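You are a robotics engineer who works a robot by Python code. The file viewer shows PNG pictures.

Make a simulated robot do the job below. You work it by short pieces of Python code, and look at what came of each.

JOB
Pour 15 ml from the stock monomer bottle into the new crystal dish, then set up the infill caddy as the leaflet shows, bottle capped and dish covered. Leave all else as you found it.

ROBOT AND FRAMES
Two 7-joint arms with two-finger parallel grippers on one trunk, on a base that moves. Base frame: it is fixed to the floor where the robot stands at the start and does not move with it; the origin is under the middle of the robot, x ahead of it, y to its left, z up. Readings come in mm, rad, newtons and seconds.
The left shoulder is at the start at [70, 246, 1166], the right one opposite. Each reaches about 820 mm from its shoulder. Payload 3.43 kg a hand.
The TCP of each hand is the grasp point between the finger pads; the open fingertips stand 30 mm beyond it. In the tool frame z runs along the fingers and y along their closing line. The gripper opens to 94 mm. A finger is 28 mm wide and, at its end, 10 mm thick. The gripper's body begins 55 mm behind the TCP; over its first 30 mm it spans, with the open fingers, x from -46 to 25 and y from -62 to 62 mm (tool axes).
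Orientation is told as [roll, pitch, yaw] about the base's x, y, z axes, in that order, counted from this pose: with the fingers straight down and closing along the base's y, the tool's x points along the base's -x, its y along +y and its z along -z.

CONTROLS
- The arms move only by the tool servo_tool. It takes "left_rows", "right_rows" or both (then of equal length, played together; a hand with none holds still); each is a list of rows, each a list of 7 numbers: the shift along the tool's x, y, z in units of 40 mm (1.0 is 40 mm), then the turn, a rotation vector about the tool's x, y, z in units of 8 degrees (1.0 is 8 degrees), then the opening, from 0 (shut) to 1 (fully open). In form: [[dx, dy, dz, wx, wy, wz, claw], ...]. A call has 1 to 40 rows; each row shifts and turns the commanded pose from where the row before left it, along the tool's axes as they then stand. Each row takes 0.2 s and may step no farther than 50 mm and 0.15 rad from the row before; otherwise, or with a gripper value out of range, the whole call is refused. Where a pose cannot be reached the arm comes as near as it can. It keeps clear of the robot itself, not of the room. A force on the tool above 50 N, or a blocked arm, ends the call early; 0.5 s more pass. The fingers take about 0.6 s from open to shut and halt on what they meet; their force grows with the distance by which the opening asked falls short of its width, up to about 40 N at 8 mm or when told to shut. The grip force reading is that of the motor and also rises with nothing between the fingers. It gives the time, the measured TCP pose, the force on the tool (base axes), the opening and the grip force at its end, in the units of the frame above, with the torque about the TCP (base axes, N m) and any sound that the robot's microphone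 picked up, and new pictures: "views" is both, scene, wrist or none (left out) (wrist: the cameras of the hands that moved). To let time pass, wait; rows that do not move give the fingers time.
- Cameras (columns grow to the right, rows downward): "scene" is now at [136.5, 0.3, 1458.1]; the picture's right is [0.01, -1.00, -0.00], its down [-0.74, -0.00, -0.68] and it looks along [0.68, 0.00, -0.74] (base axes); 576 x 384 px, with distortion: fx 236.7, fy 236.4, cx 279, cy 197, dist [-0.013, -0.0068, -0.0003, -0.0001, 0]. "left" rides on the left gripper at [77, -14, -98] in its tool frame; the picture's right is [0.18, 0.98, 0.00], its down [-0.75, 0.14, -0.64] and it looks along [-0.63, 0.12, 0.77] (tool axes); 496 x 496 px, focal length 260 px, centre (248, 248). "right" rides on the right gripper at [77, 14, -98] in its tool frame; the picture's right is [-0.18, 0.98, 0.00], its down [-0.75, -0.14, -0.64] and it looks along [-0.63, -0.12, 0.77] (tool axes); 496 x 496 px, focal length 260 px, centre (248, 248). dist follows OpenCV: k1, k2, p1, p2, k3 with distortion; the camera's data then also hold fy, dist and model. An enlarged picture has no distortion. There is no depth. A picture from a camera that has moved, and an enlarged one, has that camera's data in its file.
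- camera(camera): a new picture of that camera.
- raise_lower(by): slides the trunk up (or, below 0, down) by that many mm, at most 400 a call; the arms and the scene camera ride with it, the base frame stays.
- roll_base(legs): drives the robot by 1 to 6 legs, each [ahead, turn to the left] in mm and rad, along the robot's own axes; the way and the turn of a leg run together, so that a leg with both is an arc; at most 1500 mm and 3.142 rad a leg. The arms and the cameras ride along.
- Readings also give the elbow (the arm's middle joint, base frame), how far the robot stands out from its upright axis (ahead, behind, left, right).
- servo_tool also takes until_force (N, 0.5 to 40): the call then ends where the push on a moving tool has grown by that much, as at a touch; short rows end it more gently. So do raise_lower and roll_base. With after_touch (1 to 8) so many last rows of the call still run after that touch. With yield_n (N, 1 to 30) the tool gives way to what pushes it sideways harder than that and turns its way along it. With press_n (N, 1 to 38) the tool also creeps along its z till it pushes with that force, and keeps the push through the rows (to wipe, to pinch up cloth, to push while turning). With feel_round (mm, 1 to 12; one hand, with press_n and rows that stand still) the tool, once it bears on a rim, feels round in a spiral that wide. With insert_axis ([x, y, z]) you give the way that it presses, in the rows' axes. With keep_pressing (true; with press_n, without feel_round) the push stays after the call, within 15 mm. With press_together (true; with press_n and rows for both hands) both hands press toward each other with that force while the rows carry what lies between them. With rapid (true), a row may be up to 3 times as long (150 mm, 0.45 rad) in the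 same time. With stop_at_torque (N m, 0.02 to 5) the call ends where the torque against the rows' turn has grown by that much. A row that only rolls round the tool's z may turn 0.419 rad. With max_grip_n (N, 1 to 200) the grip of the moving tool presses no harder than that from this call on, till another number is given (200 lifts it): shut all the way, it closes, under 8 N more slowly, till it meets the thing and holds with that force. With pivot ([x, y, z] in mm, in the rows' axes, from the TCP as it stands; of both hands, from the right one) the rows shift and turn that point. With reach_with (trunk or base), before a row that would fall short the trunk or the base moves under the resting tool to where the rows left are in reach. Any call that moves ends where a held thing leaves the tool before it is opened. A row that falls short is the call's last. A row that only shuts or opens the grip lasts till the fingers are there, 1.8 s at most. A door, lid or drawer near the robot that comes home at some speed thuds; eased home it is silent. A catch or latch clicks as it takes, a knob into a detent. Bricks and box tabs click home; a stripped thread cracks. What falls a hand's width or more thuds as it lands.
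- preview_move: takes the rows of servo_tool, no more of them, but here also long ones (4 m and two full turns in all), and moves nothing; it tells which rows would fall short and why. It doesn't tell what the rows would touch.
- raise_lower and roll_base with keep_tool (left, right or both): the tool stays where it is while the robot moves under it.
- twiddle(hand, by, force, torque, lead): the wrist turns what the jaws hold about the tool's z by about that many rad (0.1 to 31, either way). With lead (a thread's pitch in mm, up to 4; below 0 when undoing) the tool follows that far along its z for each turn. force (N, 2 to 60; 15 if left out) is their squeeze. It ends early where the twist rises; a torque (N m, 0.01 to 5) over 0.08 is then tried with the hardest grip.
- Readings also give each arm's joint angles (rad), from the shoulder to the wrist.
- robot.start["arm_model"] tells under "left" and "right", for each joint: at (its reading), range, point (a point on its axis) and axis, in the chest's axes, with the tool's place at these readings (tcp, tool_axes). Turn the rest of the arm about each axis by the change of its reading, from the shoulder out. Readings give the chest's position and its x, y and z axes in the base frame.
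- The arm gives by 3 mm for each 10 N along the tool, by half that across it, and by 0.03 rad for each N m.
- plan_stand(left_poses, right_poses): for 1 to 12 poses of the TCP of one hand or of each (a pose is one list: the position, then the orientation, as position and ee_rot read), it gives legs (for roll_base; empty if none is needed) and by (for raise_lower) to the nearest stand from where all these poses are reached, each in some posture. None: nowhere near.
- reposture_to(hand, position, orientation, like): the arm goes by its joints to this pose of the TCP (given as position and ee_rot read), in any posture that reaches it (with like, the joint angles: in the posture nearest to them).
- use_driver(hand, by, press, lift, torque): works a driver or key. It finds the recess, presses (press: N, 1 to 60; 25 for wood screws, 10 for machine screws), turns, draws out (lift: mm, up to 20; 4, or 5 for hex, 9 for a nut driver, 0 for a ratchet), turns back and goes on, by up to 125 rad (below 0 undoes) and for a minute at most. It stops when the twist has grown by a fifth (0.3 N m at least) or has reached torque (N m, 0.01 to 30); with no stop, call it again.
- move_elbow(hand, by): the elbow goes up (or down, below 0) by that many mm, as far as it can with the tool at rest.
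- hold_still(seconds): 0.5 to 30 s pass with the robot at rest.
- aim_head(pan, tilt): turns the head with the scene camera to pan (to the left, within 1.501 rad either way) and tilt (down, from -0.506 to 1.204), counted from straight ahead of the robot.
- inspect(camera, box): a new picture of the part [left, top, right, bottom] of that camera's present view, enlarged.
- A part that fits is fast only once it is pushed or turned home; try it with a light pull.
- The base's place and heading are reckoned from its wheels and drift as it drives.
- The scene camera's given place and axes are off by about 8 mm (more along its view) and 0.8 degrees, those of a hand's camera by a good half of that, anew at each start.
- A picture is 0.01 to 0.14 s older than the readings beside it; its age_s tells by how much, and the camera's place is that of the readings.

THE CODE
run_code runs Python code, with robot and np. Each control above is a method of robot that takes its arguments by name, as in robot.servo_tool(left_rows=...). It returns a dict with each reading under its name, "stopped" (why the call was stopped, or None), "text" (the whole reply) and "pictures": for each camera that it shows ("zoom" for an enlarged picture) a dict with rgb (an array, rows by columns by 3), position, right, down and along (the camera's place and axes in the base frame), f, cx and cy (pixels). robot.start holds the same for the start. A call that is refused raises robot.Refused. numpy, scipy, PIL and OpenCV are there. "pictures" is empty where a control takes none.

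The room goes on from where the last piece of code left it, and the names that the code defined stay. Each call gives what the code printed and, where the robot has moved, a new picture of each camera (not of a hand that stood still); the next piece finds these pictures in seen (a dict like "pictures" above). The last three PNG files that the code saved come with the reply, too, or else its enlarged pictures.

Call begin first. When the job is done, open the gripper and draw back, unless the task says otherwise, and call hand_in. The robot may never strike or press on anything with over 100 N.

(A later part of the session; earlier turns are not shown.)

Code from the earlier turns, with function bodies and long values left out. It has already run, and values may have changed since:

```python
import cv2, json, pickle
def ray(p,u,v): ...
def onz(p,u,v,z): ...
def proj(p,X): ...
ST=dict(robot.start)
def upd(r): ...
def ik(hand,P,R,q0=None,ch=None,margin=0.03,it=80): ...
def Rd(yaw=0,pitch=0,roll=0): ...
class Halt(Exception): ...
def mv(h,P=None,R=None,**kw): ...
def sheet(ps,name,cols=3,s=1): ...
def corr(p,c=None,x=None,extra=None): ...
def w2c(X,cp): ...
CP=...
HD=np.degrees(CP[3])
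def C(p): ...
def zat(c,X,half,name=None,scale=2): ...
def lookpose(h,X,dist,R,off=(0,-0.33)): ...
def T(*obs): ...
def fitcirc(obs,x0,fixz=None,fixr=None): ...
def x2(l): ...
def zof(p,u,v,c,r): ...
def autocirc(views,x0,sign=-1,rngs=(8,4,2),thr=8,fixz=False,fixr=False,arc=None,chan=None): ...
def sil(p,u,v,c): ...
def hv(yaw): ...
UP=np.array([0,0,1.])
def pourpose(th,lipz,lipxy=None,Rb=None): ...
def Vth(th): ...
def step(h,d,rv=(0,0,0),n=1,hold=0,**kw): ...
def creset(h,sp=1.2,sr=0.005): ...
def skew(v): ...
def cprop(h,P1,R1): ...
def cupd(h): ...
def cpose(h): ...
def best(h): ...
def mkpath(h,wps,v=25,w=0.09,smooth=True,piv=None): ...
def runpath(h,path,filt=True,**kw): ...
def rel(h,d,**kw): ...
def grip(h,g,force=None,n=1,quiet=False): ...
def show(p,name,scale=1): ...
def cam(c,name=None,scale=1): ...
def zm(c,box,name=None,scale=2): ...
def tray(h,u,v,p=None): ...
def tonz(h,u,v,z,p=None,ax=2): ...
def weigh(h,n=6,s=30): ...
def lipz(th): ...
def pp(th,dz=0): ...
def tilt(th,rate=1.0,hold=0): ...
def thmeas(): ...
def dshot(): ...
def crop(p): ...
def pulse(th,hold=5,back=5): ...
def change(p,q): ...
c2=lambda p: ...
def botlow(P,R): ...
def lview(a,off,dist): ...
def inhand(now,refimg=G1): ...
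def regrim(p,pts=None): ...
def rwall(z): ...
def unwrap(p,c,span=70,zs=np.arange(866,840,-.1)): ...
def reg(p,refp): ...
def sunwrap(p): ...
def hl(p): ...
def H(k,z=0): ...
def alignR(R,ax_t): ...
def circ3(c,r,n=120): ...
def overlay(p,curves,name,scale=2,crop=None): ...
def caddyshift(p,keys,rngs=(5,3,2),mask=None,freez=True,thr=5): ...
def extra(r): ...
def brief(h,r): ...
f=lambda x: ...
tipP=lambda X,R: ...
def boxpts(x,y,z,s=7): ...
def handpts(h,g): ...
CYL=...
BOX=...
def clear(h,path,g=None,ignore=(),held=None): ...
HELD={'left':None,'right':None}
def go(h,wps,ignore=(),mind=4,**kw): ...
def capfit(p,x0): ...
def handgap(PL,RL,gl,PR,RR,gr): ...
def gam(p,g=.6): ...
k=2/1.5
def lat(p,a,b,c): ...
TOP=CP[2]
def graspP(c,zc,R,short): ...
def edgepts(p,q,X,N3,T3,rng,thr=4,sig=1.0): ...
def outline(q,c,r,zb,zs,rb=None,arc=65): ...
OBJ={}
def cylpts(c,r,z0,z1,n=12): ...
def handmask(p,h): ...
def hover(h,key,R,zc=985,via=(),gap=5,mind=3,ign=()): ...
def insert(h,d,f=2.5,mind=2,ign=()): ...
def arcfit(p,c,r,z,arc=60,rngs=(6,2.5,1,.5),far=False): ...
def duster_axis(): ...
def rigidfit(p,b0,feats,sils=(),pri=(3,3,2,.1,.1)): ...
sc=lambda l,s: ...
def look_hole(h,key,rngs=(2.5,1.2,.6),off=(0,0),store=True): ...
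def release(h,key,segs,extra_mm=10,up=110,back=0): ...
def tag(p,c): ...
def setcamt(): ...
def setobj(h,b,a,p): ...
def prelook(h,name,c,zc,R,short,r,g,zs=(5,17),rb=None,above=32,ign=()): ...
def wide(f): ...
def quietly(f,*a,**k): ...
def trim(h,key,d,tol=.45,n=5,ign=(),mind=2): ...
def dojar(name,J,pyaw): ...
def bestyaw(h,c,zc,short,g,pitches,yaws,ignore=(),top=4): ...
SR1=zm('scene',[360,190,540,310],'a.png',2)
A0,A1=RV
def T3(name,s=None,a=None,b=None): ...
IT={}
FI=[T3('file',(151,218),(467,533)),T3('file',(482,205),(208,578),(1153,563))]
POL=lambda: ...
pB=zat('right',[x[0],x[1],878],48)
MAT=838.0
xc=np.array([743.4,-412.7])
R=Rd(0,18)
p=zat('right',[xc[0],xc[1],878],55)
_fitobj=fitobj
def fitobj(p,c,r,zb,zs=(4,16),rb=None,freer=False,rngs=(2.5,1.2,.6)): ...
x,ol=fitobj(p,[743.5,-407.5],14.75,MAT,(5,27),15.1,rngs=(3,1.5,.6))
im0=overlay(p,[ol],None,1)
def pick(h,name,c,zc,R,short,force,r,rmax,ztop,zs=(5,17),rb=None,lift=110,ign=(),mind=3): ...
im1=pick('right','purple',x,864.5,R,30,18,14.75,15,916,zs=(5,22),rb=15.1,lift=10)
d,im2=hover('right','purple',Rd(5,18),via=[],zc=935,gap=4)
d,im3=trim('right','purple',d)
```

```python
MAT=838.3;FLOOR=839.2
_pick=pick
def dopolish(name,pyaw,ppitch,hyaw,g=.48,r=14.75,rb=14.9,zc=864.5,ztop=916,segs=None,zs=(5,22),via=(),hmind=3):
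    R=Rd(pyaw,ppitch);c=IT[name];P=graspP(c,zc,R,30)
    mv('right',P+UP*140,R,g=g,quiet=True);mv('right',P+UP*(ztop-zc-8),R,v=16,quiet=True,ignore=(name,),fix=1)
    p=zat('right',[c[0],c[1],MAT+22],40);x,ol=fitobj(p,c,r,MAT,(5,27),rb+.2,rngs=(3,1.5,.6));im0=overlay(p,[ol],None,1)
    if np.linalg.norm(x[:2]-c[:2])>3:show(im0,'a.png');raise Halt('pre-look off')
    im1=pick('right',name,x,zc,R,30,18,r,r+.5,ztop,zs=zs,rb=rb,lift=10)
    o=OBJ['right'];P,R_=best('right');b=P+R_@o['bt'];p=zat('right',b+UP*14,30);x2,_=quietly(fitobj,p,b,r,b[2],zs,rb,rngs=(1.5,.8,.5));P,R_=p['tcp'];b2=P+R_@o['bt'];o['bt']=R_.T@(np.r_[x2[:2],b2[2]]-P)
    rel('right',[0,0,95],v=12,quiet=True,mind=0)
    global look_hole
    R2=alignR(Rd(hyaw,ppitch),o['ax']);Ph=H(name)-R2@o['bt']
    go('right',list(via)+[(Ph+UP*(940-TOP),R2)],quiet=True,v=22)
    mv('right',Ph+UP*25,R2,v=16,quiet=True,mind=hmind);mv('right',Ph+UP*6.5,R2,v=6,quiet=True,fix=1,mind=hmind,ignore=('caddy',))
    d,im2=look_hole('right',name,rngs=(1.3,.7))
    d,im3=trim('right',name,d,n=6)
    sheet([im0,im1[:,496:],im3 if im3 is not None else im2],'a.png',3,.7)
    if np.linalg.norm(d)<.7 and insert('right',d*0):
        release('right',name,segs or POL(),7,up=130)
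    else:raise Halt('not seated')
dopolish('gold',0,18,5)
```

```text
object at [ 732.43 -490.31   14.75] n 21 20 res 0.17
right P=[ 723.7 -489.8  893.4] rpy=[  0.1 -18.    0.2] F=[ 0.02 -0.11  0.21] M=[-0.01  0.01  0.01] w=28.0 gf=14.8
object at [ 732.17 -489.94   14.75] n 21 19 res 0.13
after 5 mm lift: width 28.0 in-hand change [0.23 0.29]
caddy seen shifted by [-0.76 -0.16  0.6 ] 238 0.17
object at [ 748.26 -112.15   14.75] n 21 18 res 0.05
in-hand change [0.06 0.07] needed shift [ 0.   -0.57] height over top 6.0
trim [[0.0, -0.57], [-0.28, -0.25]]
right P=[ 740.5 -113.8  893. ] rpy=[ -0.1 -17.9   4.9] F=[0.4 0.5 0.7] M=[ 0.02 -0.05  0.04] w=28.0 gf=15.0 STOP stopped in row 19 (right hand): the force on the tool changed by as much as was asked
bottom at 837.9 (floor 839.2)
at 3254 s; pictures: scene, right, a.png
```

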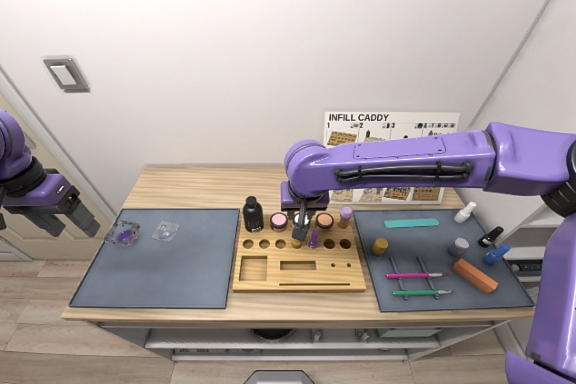

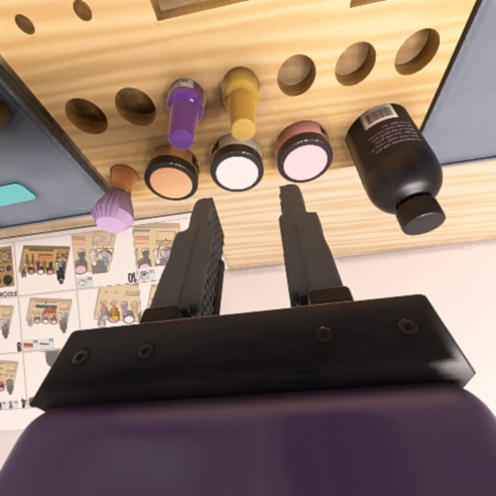

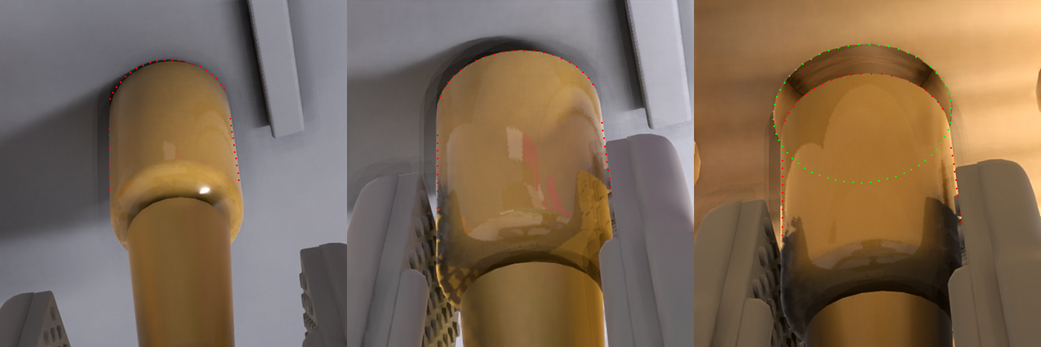

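```python
go('right',[([720,-330,1060],Rd(-20,18)),([800,-580,1010],Rd(-88,25))],quiet=True,g=.9)
SV=zm('right',[60,0,436,376],'a.png',2)
```

```text
at 3261 s; pictures: scene, right, a.png
```

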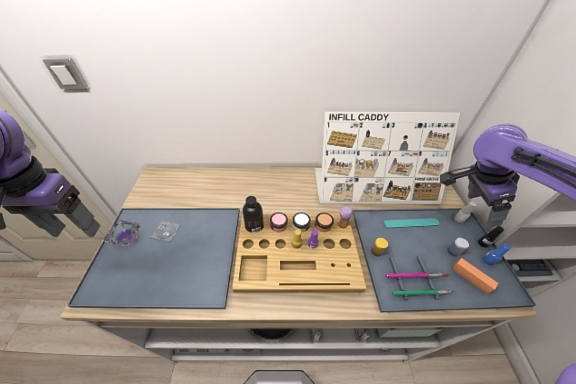

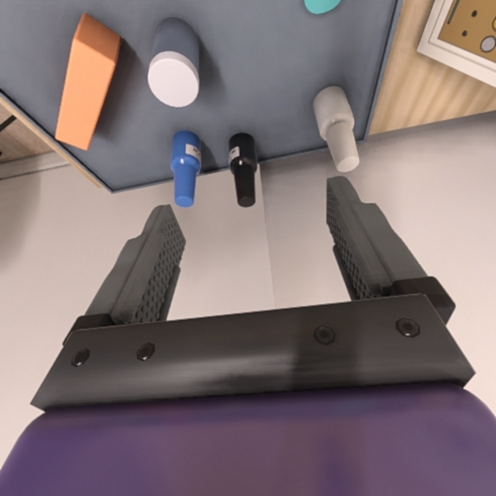

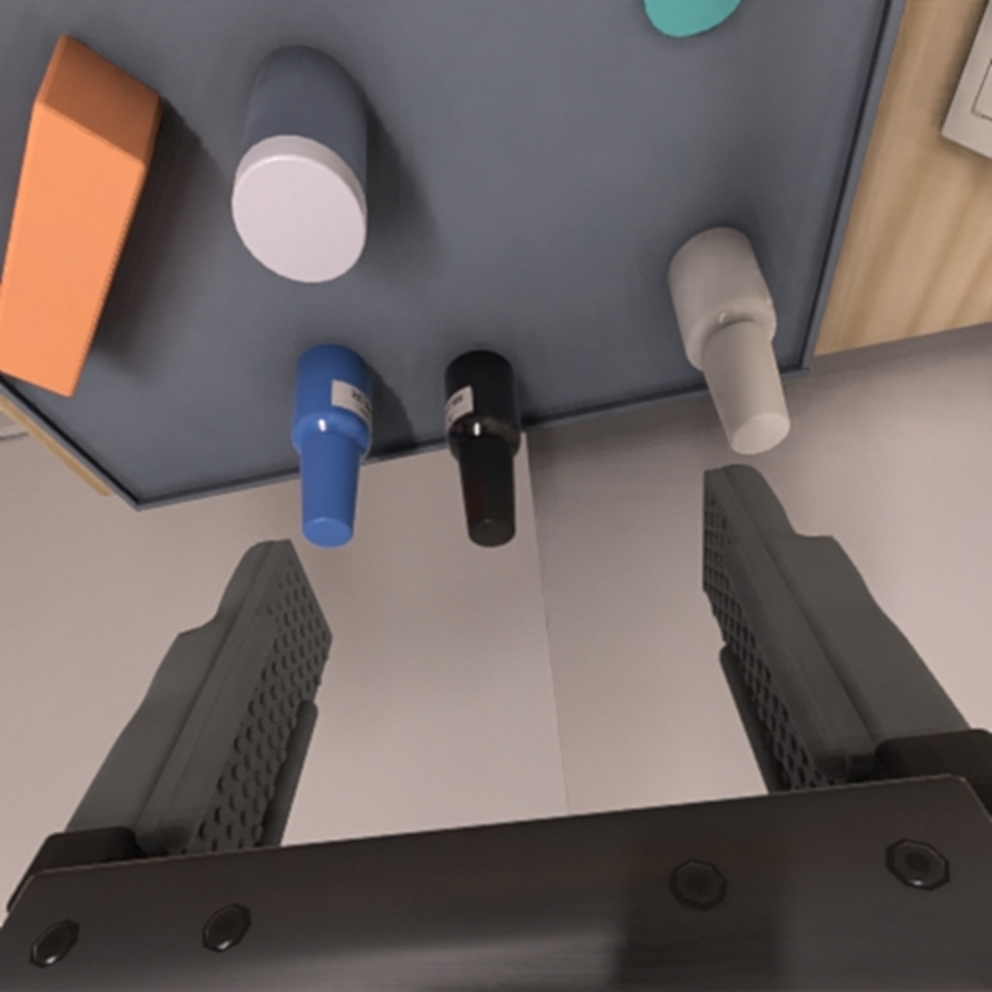

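```python
o1,d1=ray(corr(SR1),885/2,296/2);o2,d2=ray(corr(SV),545/2,600/2)
t=np.linalg.solve(np.c_[d1[:2],-d2[:2]],o2[:2]-o1[:2]);E=o1[:2]+t[0]*d1[:2];e=w2c(E,CP);print('shelf edge',E,e)
IT['black']=T((SR1,868,250),(SV,491,531));IT['blue']=T((SR1,908,360),(SV,327,531),(A1,(938-744)*k,406*k));IT['white']=T((SR1,694,97),(SV,761,432),(A1,(1035-744)*k,655*k))
for n in('white','blue','black'):CYL[n]=[(IT[n][0],IT[n][1],r_,z) for r_,z in POL()]
BOX['shelf']=(CP[:2],CP[3],(e[0]-25,900),(-1300,min(e[1]+15,-590)),3000)
for n in('black','white','blue'):
    print(n,end=' ');bestyaw('right',IT[n],864.5,30,.46,[18,24],range(-110,40,10),ignore=(n,),top=4)
for n in('black','white','blue'):
    print(n,end=' ');bestyaw('right',H(n),864.5,30,.38,[18,24],range(-20,60,10),top=4)
```

```text
shelf edge [ 809.83 -729.65] [  35.4  -612.48]
[ 793.54 -673.8   917.1 ] [0.04 0.04]
[ 736.35 -660.54  916.68] [1.13 0.45 0.79]
[ 882.76 -640.97  916.13] [0.33 0.65 0.81]
black [(11.5, -100, 18, 'blue', 'finger'), (11.4, -110, 24, 'blue', 'finger'), (11.2, -100, 24, 'blue', 'finger'), (11.2, -110, 18, 'blue', 'finger')]
white [(26.0, -50, 24, 'leaflet', 'body'), (23.9, -40, 18, 'black', 'body'), (20.5, -50, 18, 'leaflet', 'body'), (20.2, -40, 24, 'black', 'body')]
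blue [(34.2, -10, 24, 'black', 'finger'), (33.7, -10, 18, 'black', 'finger'), (32.5, -20, 24, 'black', 'finger'), (32.0, -20, 18, 'black', 'finger')]
black [(3.6, 0, 24, 'gold', 'finger'), (3.6, 0, 18, 'gold', 'finger'), (3.4, 10, 24, 'gold', 'finger'), (3.4, 10, 18, 'gold', 'finger')]
white [(27.6, 10, 24, 'bottle', 'finger'), (27.1, 10, 18, 'bottle', 'finger'), (24.5, 20, 24, 'pink', 'finger'), (24.1, 20, 18, 'pink', 'finger')]
blue [(28.0, -10, 24, 'bottle', 'finger'), (27.5, -10, 18, 'bottle', 'finger'), (25.8, 0, 24, 'bottle', 'finger'), (25.3, 0, 18, 'bottle', 'finger')]
at 3261 s; pictures: none, as the robot has not moved
```

```python
dopolish('black',-100,18,5,g=.46,via=[([740,-480,1010],Rd(-50,18))])
```

```text
object at [ 794.83 -675.89   14.75] n 21 19 res 0.12
right P=[ 796.7 -667.2  892.9] rpy=[   0.   -17.7 -100. ] F=[-0.1   0.04  0.29] M=[ 0.02  0.01 -0.01] w=27.8 gf=15.3
object at [ 795.72 -675.6    14.75] n 21 10 res 0.06
after 5 mm lift: width 27.8 in-hand change [-0.69 -0.53]
caddy seen shifted by [-0.06 -0.81 -0.33] 206 0.15
object at [745.94 -65.22  14.75] n 21 19 res 0.05
in-hand change [-0.12  0.03] needed shift [-0.04 -1.27] height over top 6.7
trim [[-0.04, -1.27], [0.42, -0.93], [0.5, 0.07], [-0.13, 0.56], [-0.75, 0.44], [-0.22, -0.15]]
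right P=[738.1 -65.1 894.2] rpy=[ -0.2 -17.7   5. ] F=[-0.5  0.   0. ] M=[-0.02 -0.02  0.02] w=27.8 gf=15.6 STOP stopped in row 19 (right hand): the force on the tool changed by as much as was asked
bottom at 839.5 (floor 839.2)
at 3299 s; pictures: scene, right, a.png
```

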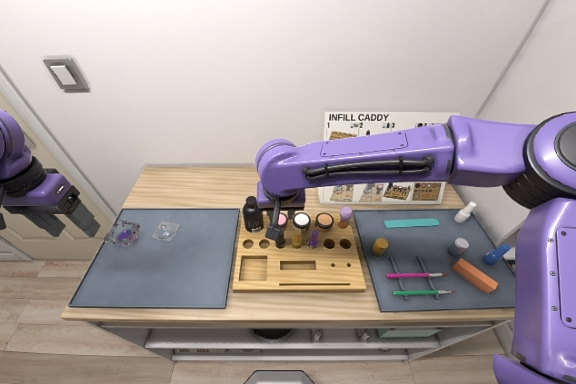

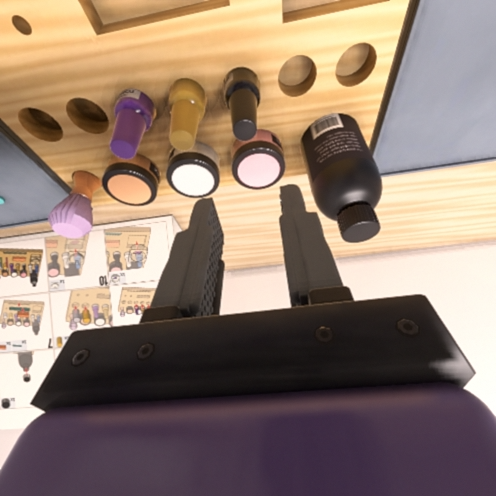

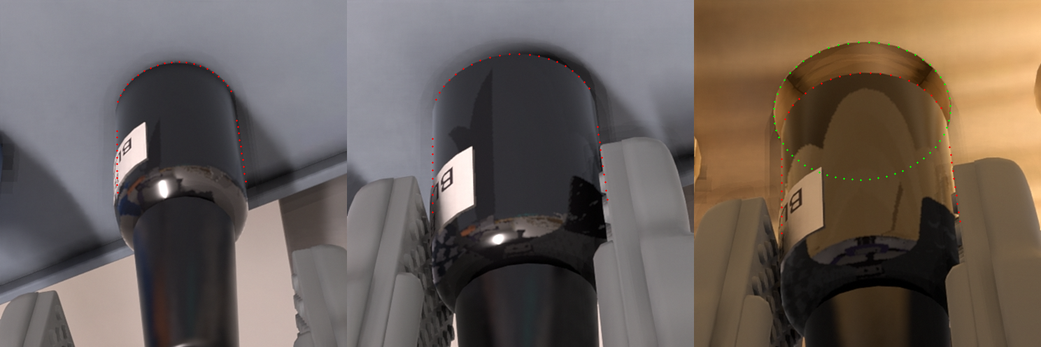

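```python
mv('right',[740,-480,1050],Rd(-30,20),quiet=True)
dopolish('white',-40,21,8,g=.48,via=[([740,-480,1010],Rd(-20,21))])
print(ST['right_elbow'])
```

```text
object at [ 884.12 -641.49   14.75] n 21 20 res 0.08
right P=[ 876.2 -635.1  892.8] rpy=[  0.1 -20.9 -40. ] F=[-0.05 -0.17  0.08] M=[ 0.03  0.   -0.01] w=27.9 gf=14.7
object at [ 883.89 -641.55   14.75] n 21 19 res 0.1
after 5 mm lift: width 27.9 in-hand change [-0.3   0.23]
caddy seen shifted by [-0.3  -0.34 -0.16] 128 0.16
object at [742.55 -19.31  14.75] n 21 19 res 0.07
in-hand change [-0.11  0.15] needed shift [0.12 0.27] height over top 6.7
trim [[0.12, 0.27]]
right P=[734.3 -20.1 892.6] rpy=[ -0.1 -20.9   8. ] F=[-0.9  0.8 -0.1] M=[ 0.   -0.05 -0.02] w=27.9 gf=14.8 STOP stopped in row 19 (right hand): the force on the tool changed by as much as was asked
bottom at 838.4 (floor 839.2)
[601.2, -341.2, 1298.2]
at 3343 s; pictures: scene, right, a.png
```

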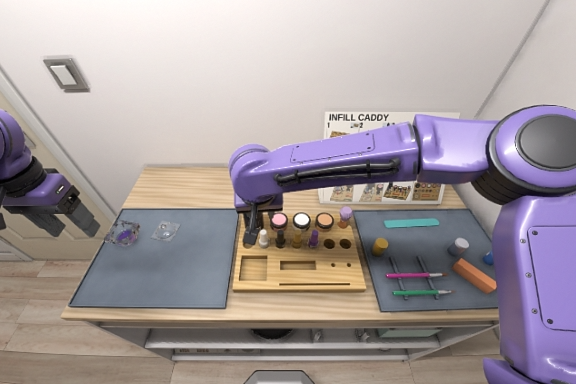

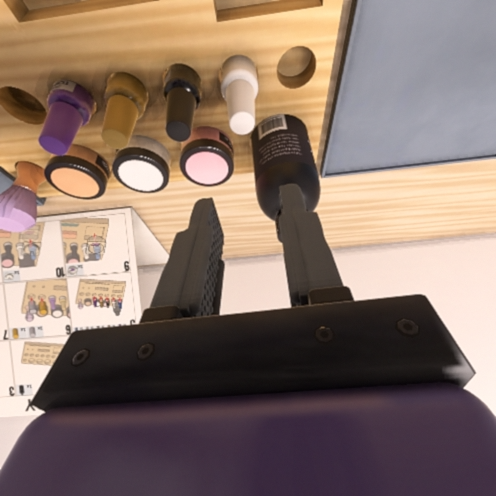

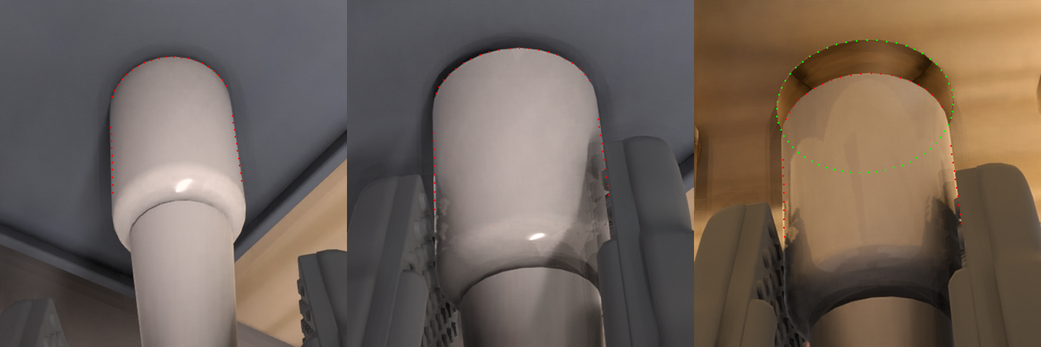

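```python
mv('right',[700,-450,1050],Rd(-10,21),quiet=True)
dopolish('blue',-15,21,0,g=.48,via=[([700,-480,1010],Rd(-10,21)),([700,-100,1010],Rd(0,21))])
```

```text
object at [ 736.58 -661.47   14.75] n 21 20 res 0.14
right P=[ 726.4 -659.   891.8] rpy=[  0.1 -20.9 -15.1] F=[-0.12 -0.04  0.  ] M=[-0.01  0.    0.01] w=28.1 gf=14.4
object at [ 737.91 -662.05   14.75] n 21 18 res 0.07
after 5 mm lift: width 28.1 in-hand change [-0.8   0.09]
caddy seen shifted by [ 0.3  -0.05 -0.59] 106 0.19
object at [739.75  28.41  14.75] n 21 18 res 0.11
in-hand change [-0.08  0.12] needed shift [ 0.44 -0.21] height over top 7.0
trim [[0.44, -0.21], [0.22, -0.55], [0.41, -0.22], [-0.52, 0.19], [-0.64, 0.09], [-0.13, -0.06]]
right P=[728.5  28.8 891.6] rpy=[ -0.2 -21.1   0.3] F=[ 0.  -0.8  1.2] M=[ 0.01 -0.02 -0.02] w=28.1 gf=15.1 STOP stopped in row 19 (right hand): the force on the tool changed by as much as was asked
bottom at 838.1 (floor 839.2)
at 3391 s; pictures: scene, right, a.png
```

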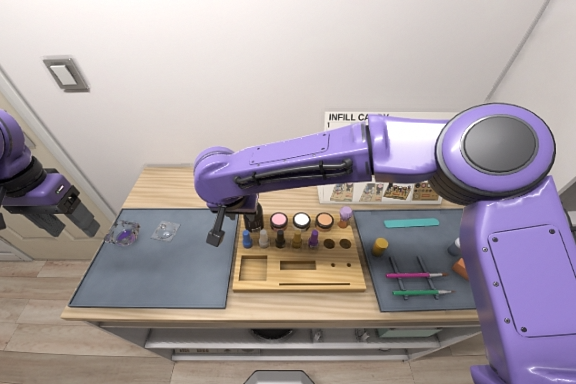

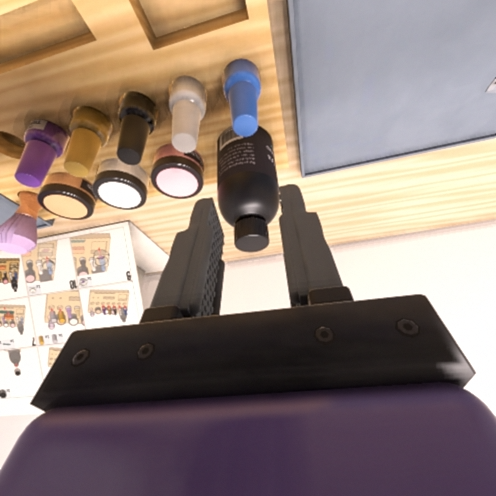

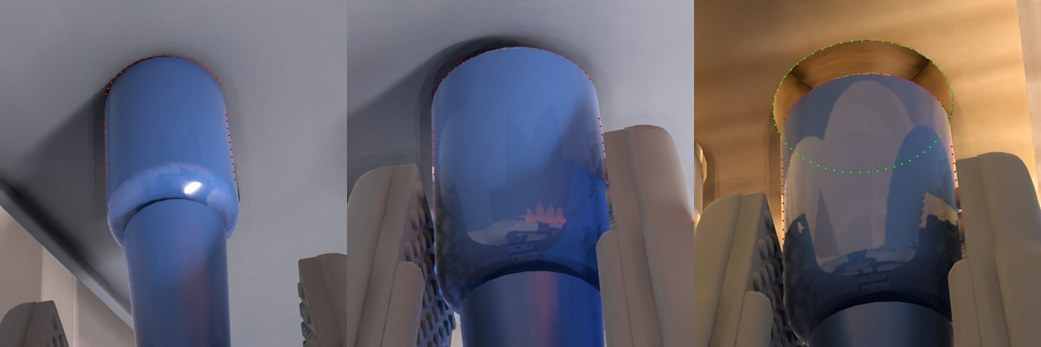

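```python
for n in('silvercyl','goldcyl'):
    print(n,end=' ');bestyaw('right',IT[n],866,30,.5,[15],range(-90,50,10),ignore=(n,),top=4)
print('hole silver');bestyaw('right',H('silvercyl'),866,30,.42,[15],range(-80,90,10),top=6)
CYL['tmp']=[(*H('silvercyl')[:2],16.5,887)];print('hole gold');bestyaw('right',H('goldcyl'),866,30,.42,[15],range(-80,90,10),top=6);CYL.pop('tmp')
mv('right',[720,-450,1050],Rd(-10,15),quiet=True,g=.55)
c=IT['silvercyl'];R=Rd(0,15);mv('right',graspP(c,866,R,30)+UP*100,R,quiet=True);mv('right',graspP(c,866,R,30)+UP*30,R,quiet=True,v=14,fix=1)
p=zat('right',[c[0],c[1],MAT+22],40);x,ol=fitobj(p,c,16,MAT,(5,30),16,freer=True,rngs=(3,1.5,.6));overlay(p,[ol],'a.png',1.3);
```

```text
silvercyl [(27.8, -10, 15, 'block', 'finger'), (26.9, -20, 15, 'block', 'finger'), (22.8, 0, 15, 'block', 'finger'), (22.1, -30, 15, 'block', 'finger')]
goldcyl [(46.6, 10, 15, 'brushes', 'finger'), (42.8, 0, 15, 'brushes', 'finger'), (42.2, 20, 15, 'brushes', 'finger'), (38.0, 30, 15, 'brushes', 'finger')]
hole silver
[(34.3, 10, 15, 'duster', 'finger'), (31.8, 0, 15, 'tan', 'finger'), (30.7, 20, 15, 'duster', 'finger'), (29.1, -10, 15, 'tan', 'finger'), (27.5, -20, 15, 'tan', 'finger'), (25.9, 30, 15, 'duster', 'finger')]
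hole gold
[(8.9, 80, 15, 'tan', 'finger'), (8.1, -70, 15, 'purple', 'finger'), (7.6, -80, 15, 'tan', 'finger'), (6.3, 70, 15, 'tmp', 'finger'), (4.3, -60, 15, 'purple', 'finger'), (3.3, 60, 15, 'tmp', 'finger')]
object at [ 760.69 -572.17   16.  ] n 21 15 res 0.08
at 3401 s; pictures: scene, right, a.png
```

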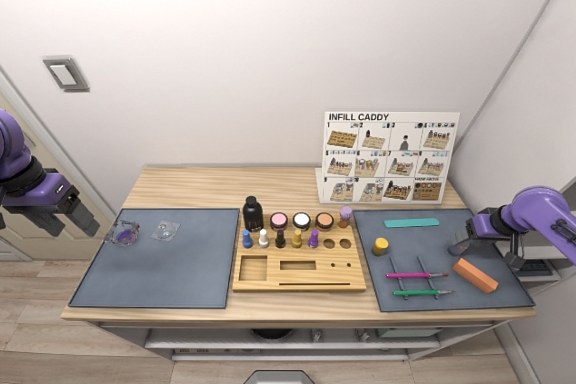

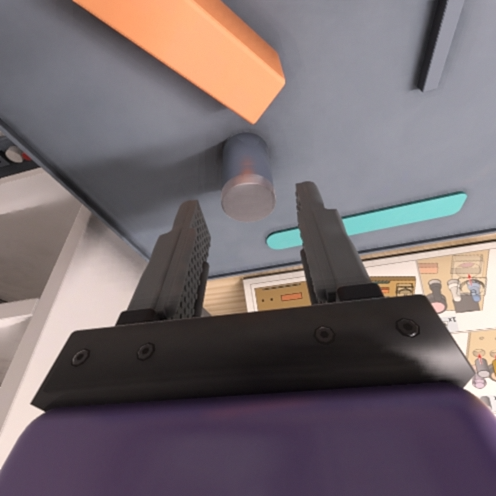

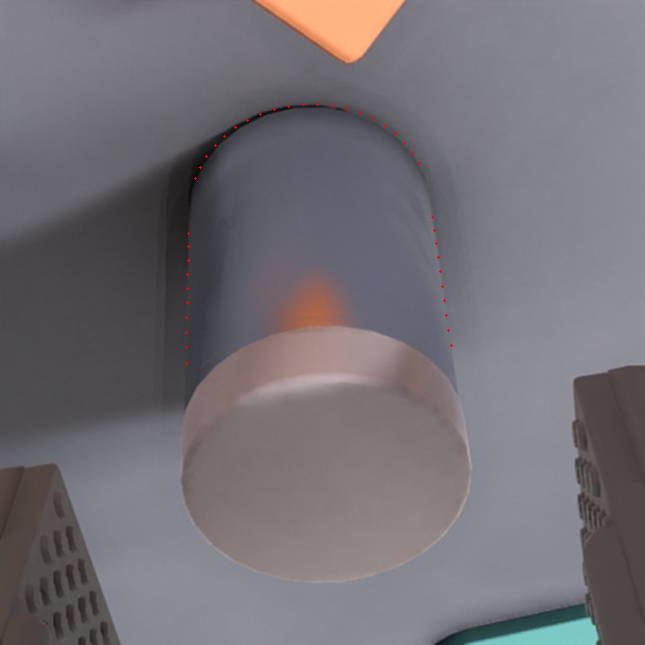

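```python
IT['silvercyl']=np.r_[x[:2],886]
rel('right',[0,0,80],quiet=True)
dopolish('goldcyl',5,15,5,g=.52,r=16,rb=16,zc=873,ztop=894,segs=[(16.3,887)],zs=(5,27),hmind=2)
```

```text
object at [ 747.65 -346.45   16.  ] n 21 17 res 0.05
right P=[ 740.4 -347.   901.5] rpy=[  0.1 -15.    4.9] F=[ 0.12 -0.07 -0.13] M=[ 0.   -0.03 -0.02] w=31.4 gf=15.2
object at [ 748.64 -346.33   16.  ] n 21 15 res 0.05
after 5 mm lift: width 31.4 in-hand change [-0.15 -0.1 ]
caddy seen shifted by [-0.5   0.06 -0.39] 160 0.2
object at [ 754.96 -206.17   16.  ] n 21 17 res 0.07
in-hand change [-0.01  0.02] needed shift [-0.33 -0.16] height over top 7.3
trim [[-0.33, -0.16]]
right P=[ 746.9 -206.5  901.8] rpy=[  0.1 -15.1   4.9] F=[ 0.  -0.5 -0.1] M=[-0.05  0.01  0.02] w=31.4 gf=15.6 STOP stopped in row 19 (right hand): the force on the tool changed by as much as was asked
bottom at 838.5 (floor 839.2)
at 3433 s; pictures: scene, right, a.png
```

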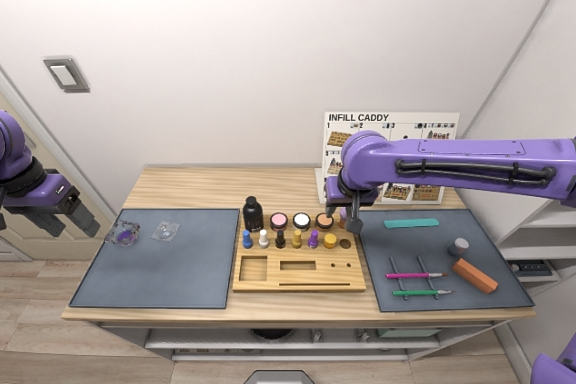

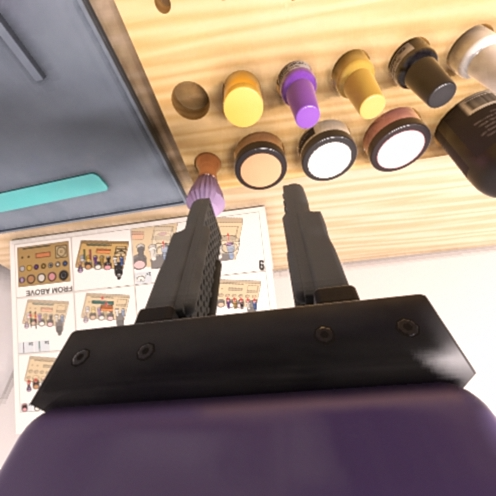

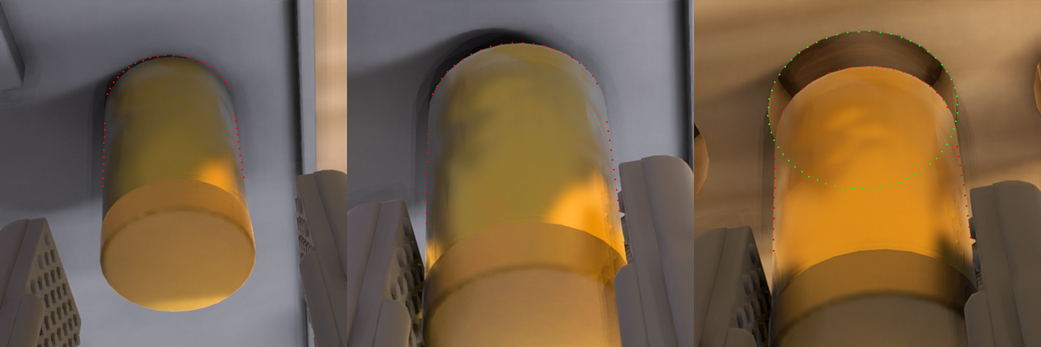

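```python
assert HELD['right'] is None and abs(CYL['goldcyl'][0][1]-H('goldcyl')[1])<1
bestyaw('right',H('silvercyl'),868,30,.42,[15],range(50,100,10),top=6)
dopolish('silvercyl',-5,15,80,g=.52,r=16,rb=16,zc=868,ztop=894,segs=[(16.3,887)],zs=(5,24),via=[([720,-420,1000],Rd(50,15))])
```

```text
[(13.4, 90, 15, 'duster', 'finger'), (13.2, 70, 15, 'duster', 'finger'), (12.6, 80, 15, 'duster', 'finger'), (9.3, 60, 15, 'goldcyl', 'finger'), (4.3, 50, 15, 'goldcyl', 'finger')]
object at [ 761.19 -571.36   16.  ] n 21 14 res 0.07
right P=[ 753.2 -570.7  896.6] rpy=[  0.2 -15.3  -5. ] F=[ 0.01 -0.19  0.37] M=[-0.01 -0.04 -0.01] w=31.3 gf=15.4
object at [ 761.45 -570.96   16.  ] n 21 17 res 0.08
after 5 mm lift: width 31.3 in-hand change [-0.32  0.24]
caddy seen shifted by [-0.68 -0.6  -0.32] 165 0.17
object at [ 757.73 -252.96   16.  ] n 21 18 res 0.05
in-hand change [-0.02  0.17] needed shift [-0.21 -0.72] height over top 6.6
trim [[-0.21, -0.72], [0.03, -0.62], [0.27, 0.03]]
right P=[ 756.2 -261.4  896.8] rpy=[  0.2 -15.1  80.3] F=[-0.1 -1.   0.9] M=[0.02 0.01 0.  ] w=31.3 gf=15.4 STOP stopped in row 19 (right hand): the force on the tool changed by as much as was asked
bottom at 838.7 (floor 839.2)
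at 3471 s; pictures: scene, right, a.png
```

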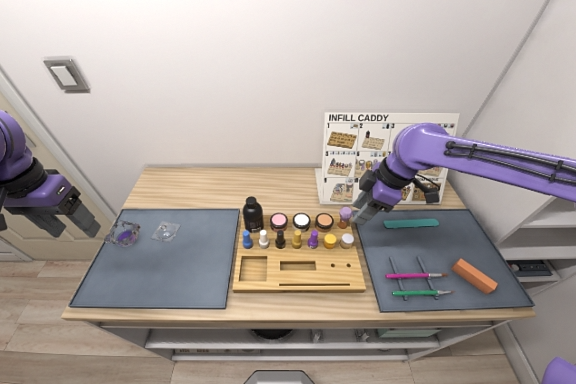

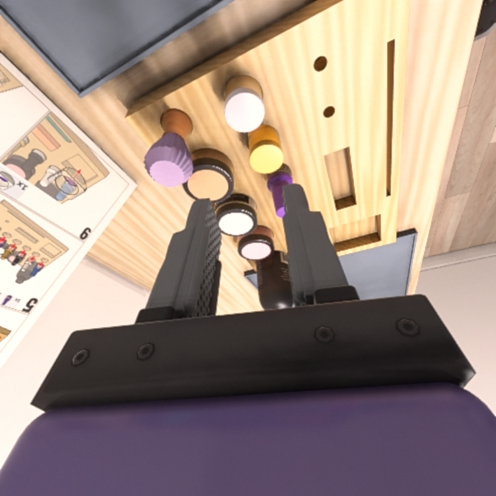

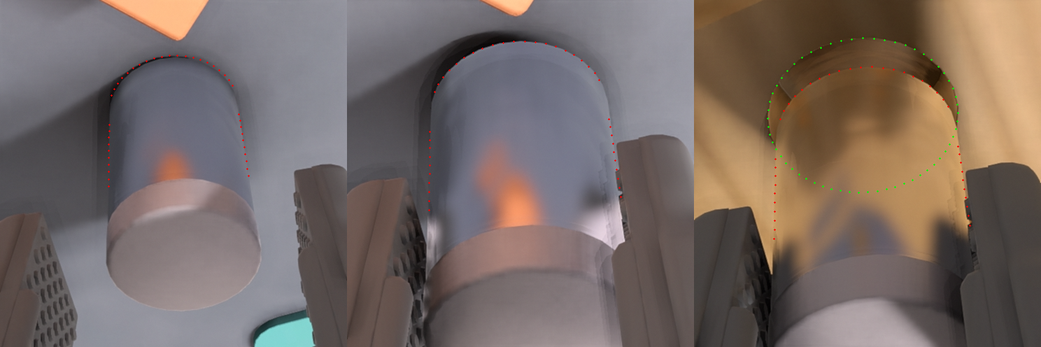

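```python
fc=(FI[0]+FI[1])/2;fc[2]=841
mv('right',[760,-420,1030],Rd(10,10),quiet=True,g=.6)
R=Rd(6.4,10);mv('right',lookpose('right',fc,215,R,(0,-.45)),R,quiet=True,fix=1);print(best('right')[0])
F1=zm('right',[118,10,378,270],'a.png',2)
mv('right',[850,-481,960],Rd(-40,5),quiet=True)
R=Rd(-83.6,0);mv('right',[fc[0]+4.5,fc[1]-40,905],R,quiet=True,fix=1)
F2=zm('right',[128,0,368,240],'b.png',2)
```

```text
[ 859.1  -483.33  953.9 ]
at 3484 s; pictures: scene, right, a.png, b.png
```

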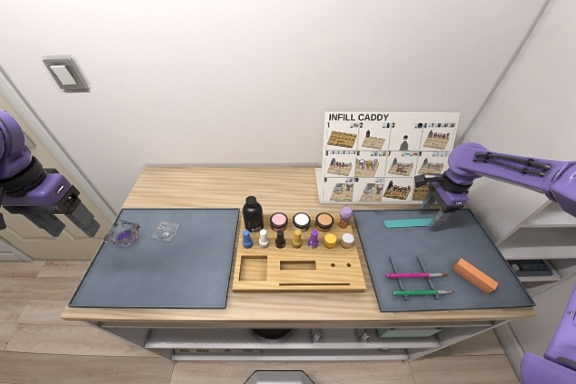

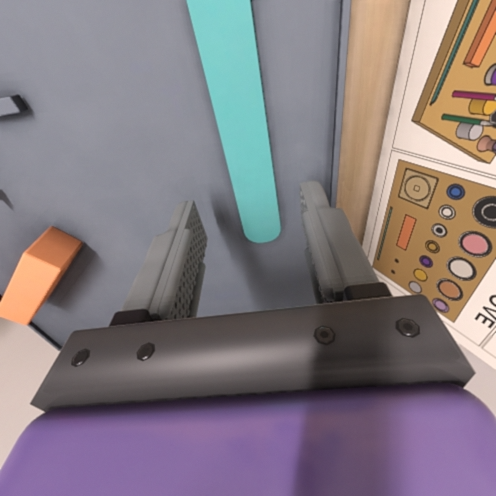

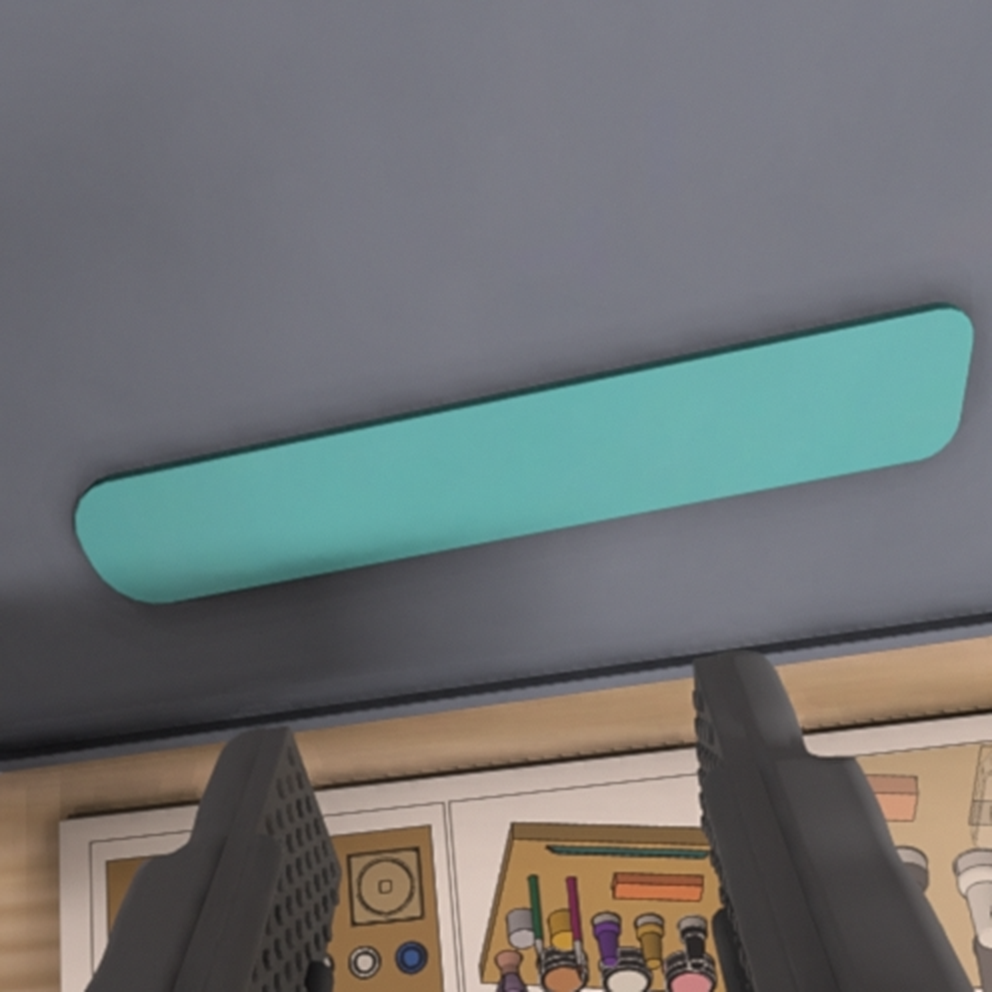

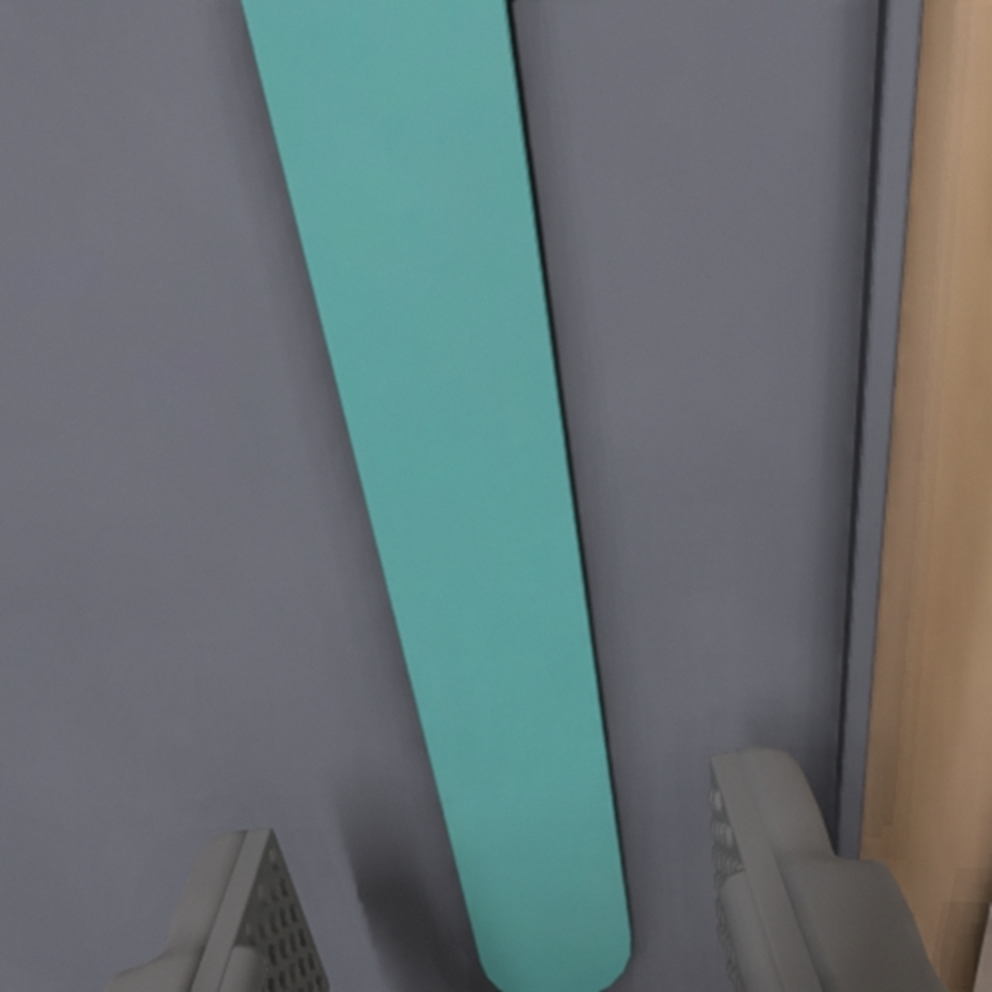

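```python
def teal(p,thr=22,bright=70):
    im=p['rgb'].astype(int);m=((im[...,1]-im[...,0]>thr)&(im[...,2]-im[...,0]>thr*.6)&(im[...,1]>bright)).astype(np.uint8)
    m=cv2.morphologyEx(m,cv2.MORPH_OPEN,np.ones((3,3),np.uint8));c=max(cv2.findContours(m,cv2.RETR_EXTERNAL,cv2.CHAIN_APPROX_NONE)[0],key=cv2.contourArea);return c[:,0,:]+.5
c=teal(F1,30,125);c2_=teal(F2,30,125)
for z in(840.5,842):
    X=np.array([onz(corr(F1),u,v,z) for u,v in c]);(cx,cy),(w_,h_),an=cv2.minAreaRect(X[:,:2].astype(np.float32));print(z,round(cx,1),round(cy,1),round(w_,1),round(h_,1),round(an,2))
    a=[onz(corr(F2),u/2,v/2,z) for u,v in[(243,2),(478,950),(505,2),(628,930)]];print('  ',np.array(a).round(1).tolist(),'width',np.linalg.norm(np.cross(a[1]-a[0],a[2]-a[0]))/np.linalg.norm(a[1]-a[0]),'dir',np.degrees(np.arctan2((a[1]-a[0]+a[3]-a[2])[1],(a[1]-a[0]+a[3]-a[2])[0])))
col=F1['rgb'][185:202,260].astype(int);print(col[:,1].tolist())
q=corr(F1);t_=onz(q,260,196,841.5);print('px per mm height',proj(q,t_)[0]-proj(q,t_-UP)[0])
X=np.array([onz(corr(F1),u,v,841.5) for u,v in c]);FC=np.array(cv2.minAreaRect(X[:,:2].astype(np.float32))[0])
```

```text
840.5 860.4 -479.7 28.3 179.1 6.68
   [[838.9, -428.5, 840.5], [854.0, -557.3, 840.5], [867.3, -430.6, 840.5], [881.6, -554.6, 840.5]] width 27.963823448311803 dir -83.37699489030705
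842 859.6 -479.7 28.1 177.8 6.68
   [[839.2, -428.6, 842.0], [854.1, -556.2, 842.0], [867.3, -430.7, 842.0], [881.5, -553.5, 842.0]] width 27.702907574677663 dir -83.37699489030705
[108, 104, 102, 100, 99, 94, 90, 89, 88, 71, 62, 62, 93, 150, 174, 177, 175]
px per mm height [0.11 1.16]
at 3484 s; pictures: none, as the robot has not moved
```

```python
FY=-83.35;Rf=Rd(FY,0);Pf=np.r_[FC+[.2,0]+hv(FY)[:2]*40,880]
mv('right',Pf,Rf,v=8,g=.43,fix=1,quiet=True)
r=rel('right',[0,0,-16],v=.8,until_force=2.5,smooth=False,ignore=('mats','counter'))
upd(robot.hold_still(seconds=1.5));print(brief('right',ST))
ZT=best('right')[0][2]
grip('right',0,14,n=4)
a=zm('right',[198,150,298,250])
rel('right',[0,0,6],v=1.5,ignore=('mats','counter'),mind=-9);upd(robot.hold_still(seconds=2));print(brief('right',ST))
b=zm('right',[198,150,298,250]);sheet([a,b],'a.png',2)
```

```text
right P=[ 865.  -519.5  867.8] rpy=[ -0.1   0.1 -83.6] F=[ 0.1 -0.3  1. ] M=[ 0.01 -0.02  0.01] w=40.6 gf=0.0 STOP stopped in row 19 (right hand): the force on the tool changed by as much as was asked
right P=[ 865.  -519.5  867.8] rpy=[ -0.2   0.1 -83.6] F=[-0.48  0.25  0.4 ] M=[ 0.    0.01 -0.02] w=40.6 gf=0.0
right P=[ 864.9 -519.5  867.8] rpy=[ -0.1   0.1 -83.6] F=[0.22 0.01 0.19] M=[-0.04  0.    0.  ] w=27.3 gf=11.4
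right P=[ 865.4 -518.7  874.2] rpy=[ -0.1   0.1 -83.6] F=[ 0.7 -0.8  0.3] M=[-0.02  0.02  0.01] w=27.3 gf=11.6
right P=[ 865.5 -518.7  874.1] rpy=[ -0.1   0.1 -83.6] F=[-0.05  0.08  0.03] M=[-0.03  0.01 -0.01] w=27.2 gf=12.0
at 3497 s; pictures: scene, right, a.png
```

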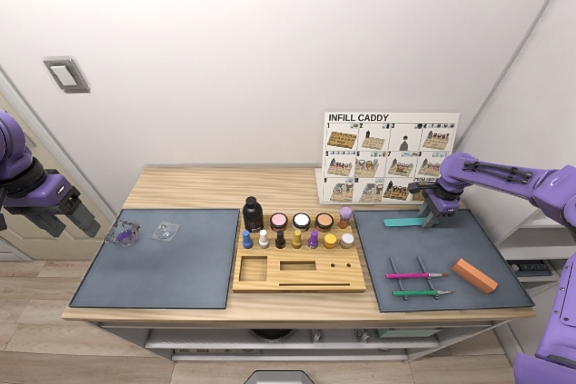

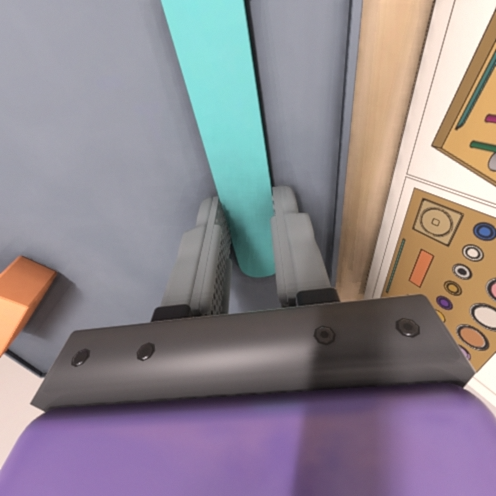

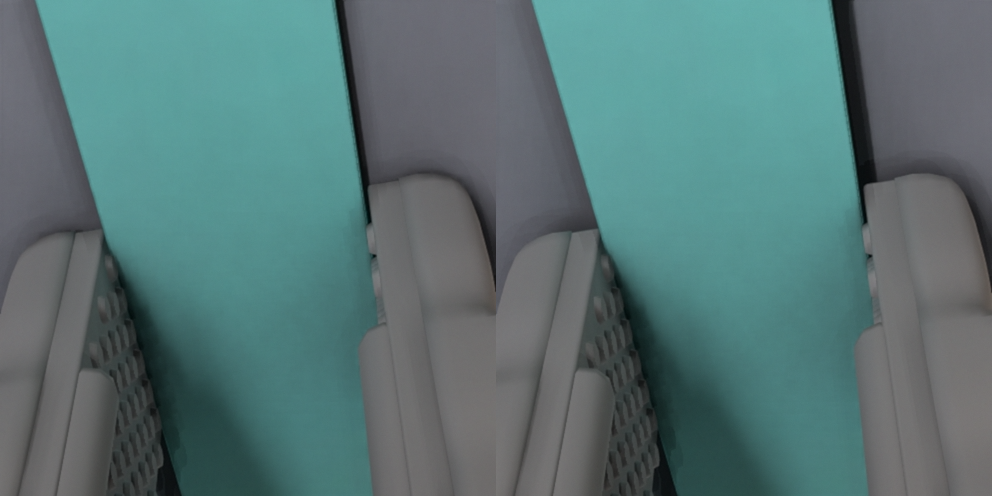

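```python
HELD['right']=boxpts((-49,129),(-14,14),(27,30),12)
rel('right',[0,0,80],v=8,quiet=True,mind=0)
mv('right',[720,-440,965],Rd(HD,0),v=10,w=.06,quiet=True)
RR=Rd(HD,0,45);FCh=np.array([635,150,915.]);PR=FCh-RR@np.array([40,0,28.5])
RLh=Rd(HD,0,-45);PL=PR+RR@np.array([60,34,28.5])
print(PR,PL,ik('right',PR,RR)[1:],ik('left',PL,RLh)[1:],handgap(PL,RLh,.3,PR,RR,.29))
go('right',[([670,-300,975],Rd(HD,0)),([668,0,1000],Rd(HD,0,30)),(PR+UP*50,RR)],v=12,w=.05,quiet=True)
mv('right',PR,RR,v=10,fix=1)
mv('left',PL-RLh[:,2]*110,RLh,g=.35,quiet=True)
mv('left',PL-RLh[:,2]*30,RLh,v=12,fix=1)
HL=zm('left',[128,0,368,240],'a.png',2)
```

```text
[676.23 132.49 935.15] [613.48 172.69 939.04] (np.float64(0.0016147322458054138), np.float64(6.158418036284115e-06), array([ 630.09, -297.63, 1218.06])) (np.float64(0.01374635482691276), np.float64(2.5246648805765103e-05), array([ 295.84,  438.11, 1081.98])) 32.001986223080266
right P=[675.5 132.5 935.6] rpy=[44.9  0.2  3.7] F=[-0.4  0.3 -0.4] M=[-0.01 -0.03  0.02] w=27.2 gf=11.7
left P=[611.8 193.4 960.4] rpy=[-45.    0.2   4. ] F=[-0.3  0.6  0.6] M=[0.   0.01 0.  ] w=32.8 gf=0.1
at 3532 s; pictures: scene, right, left, a.png
```

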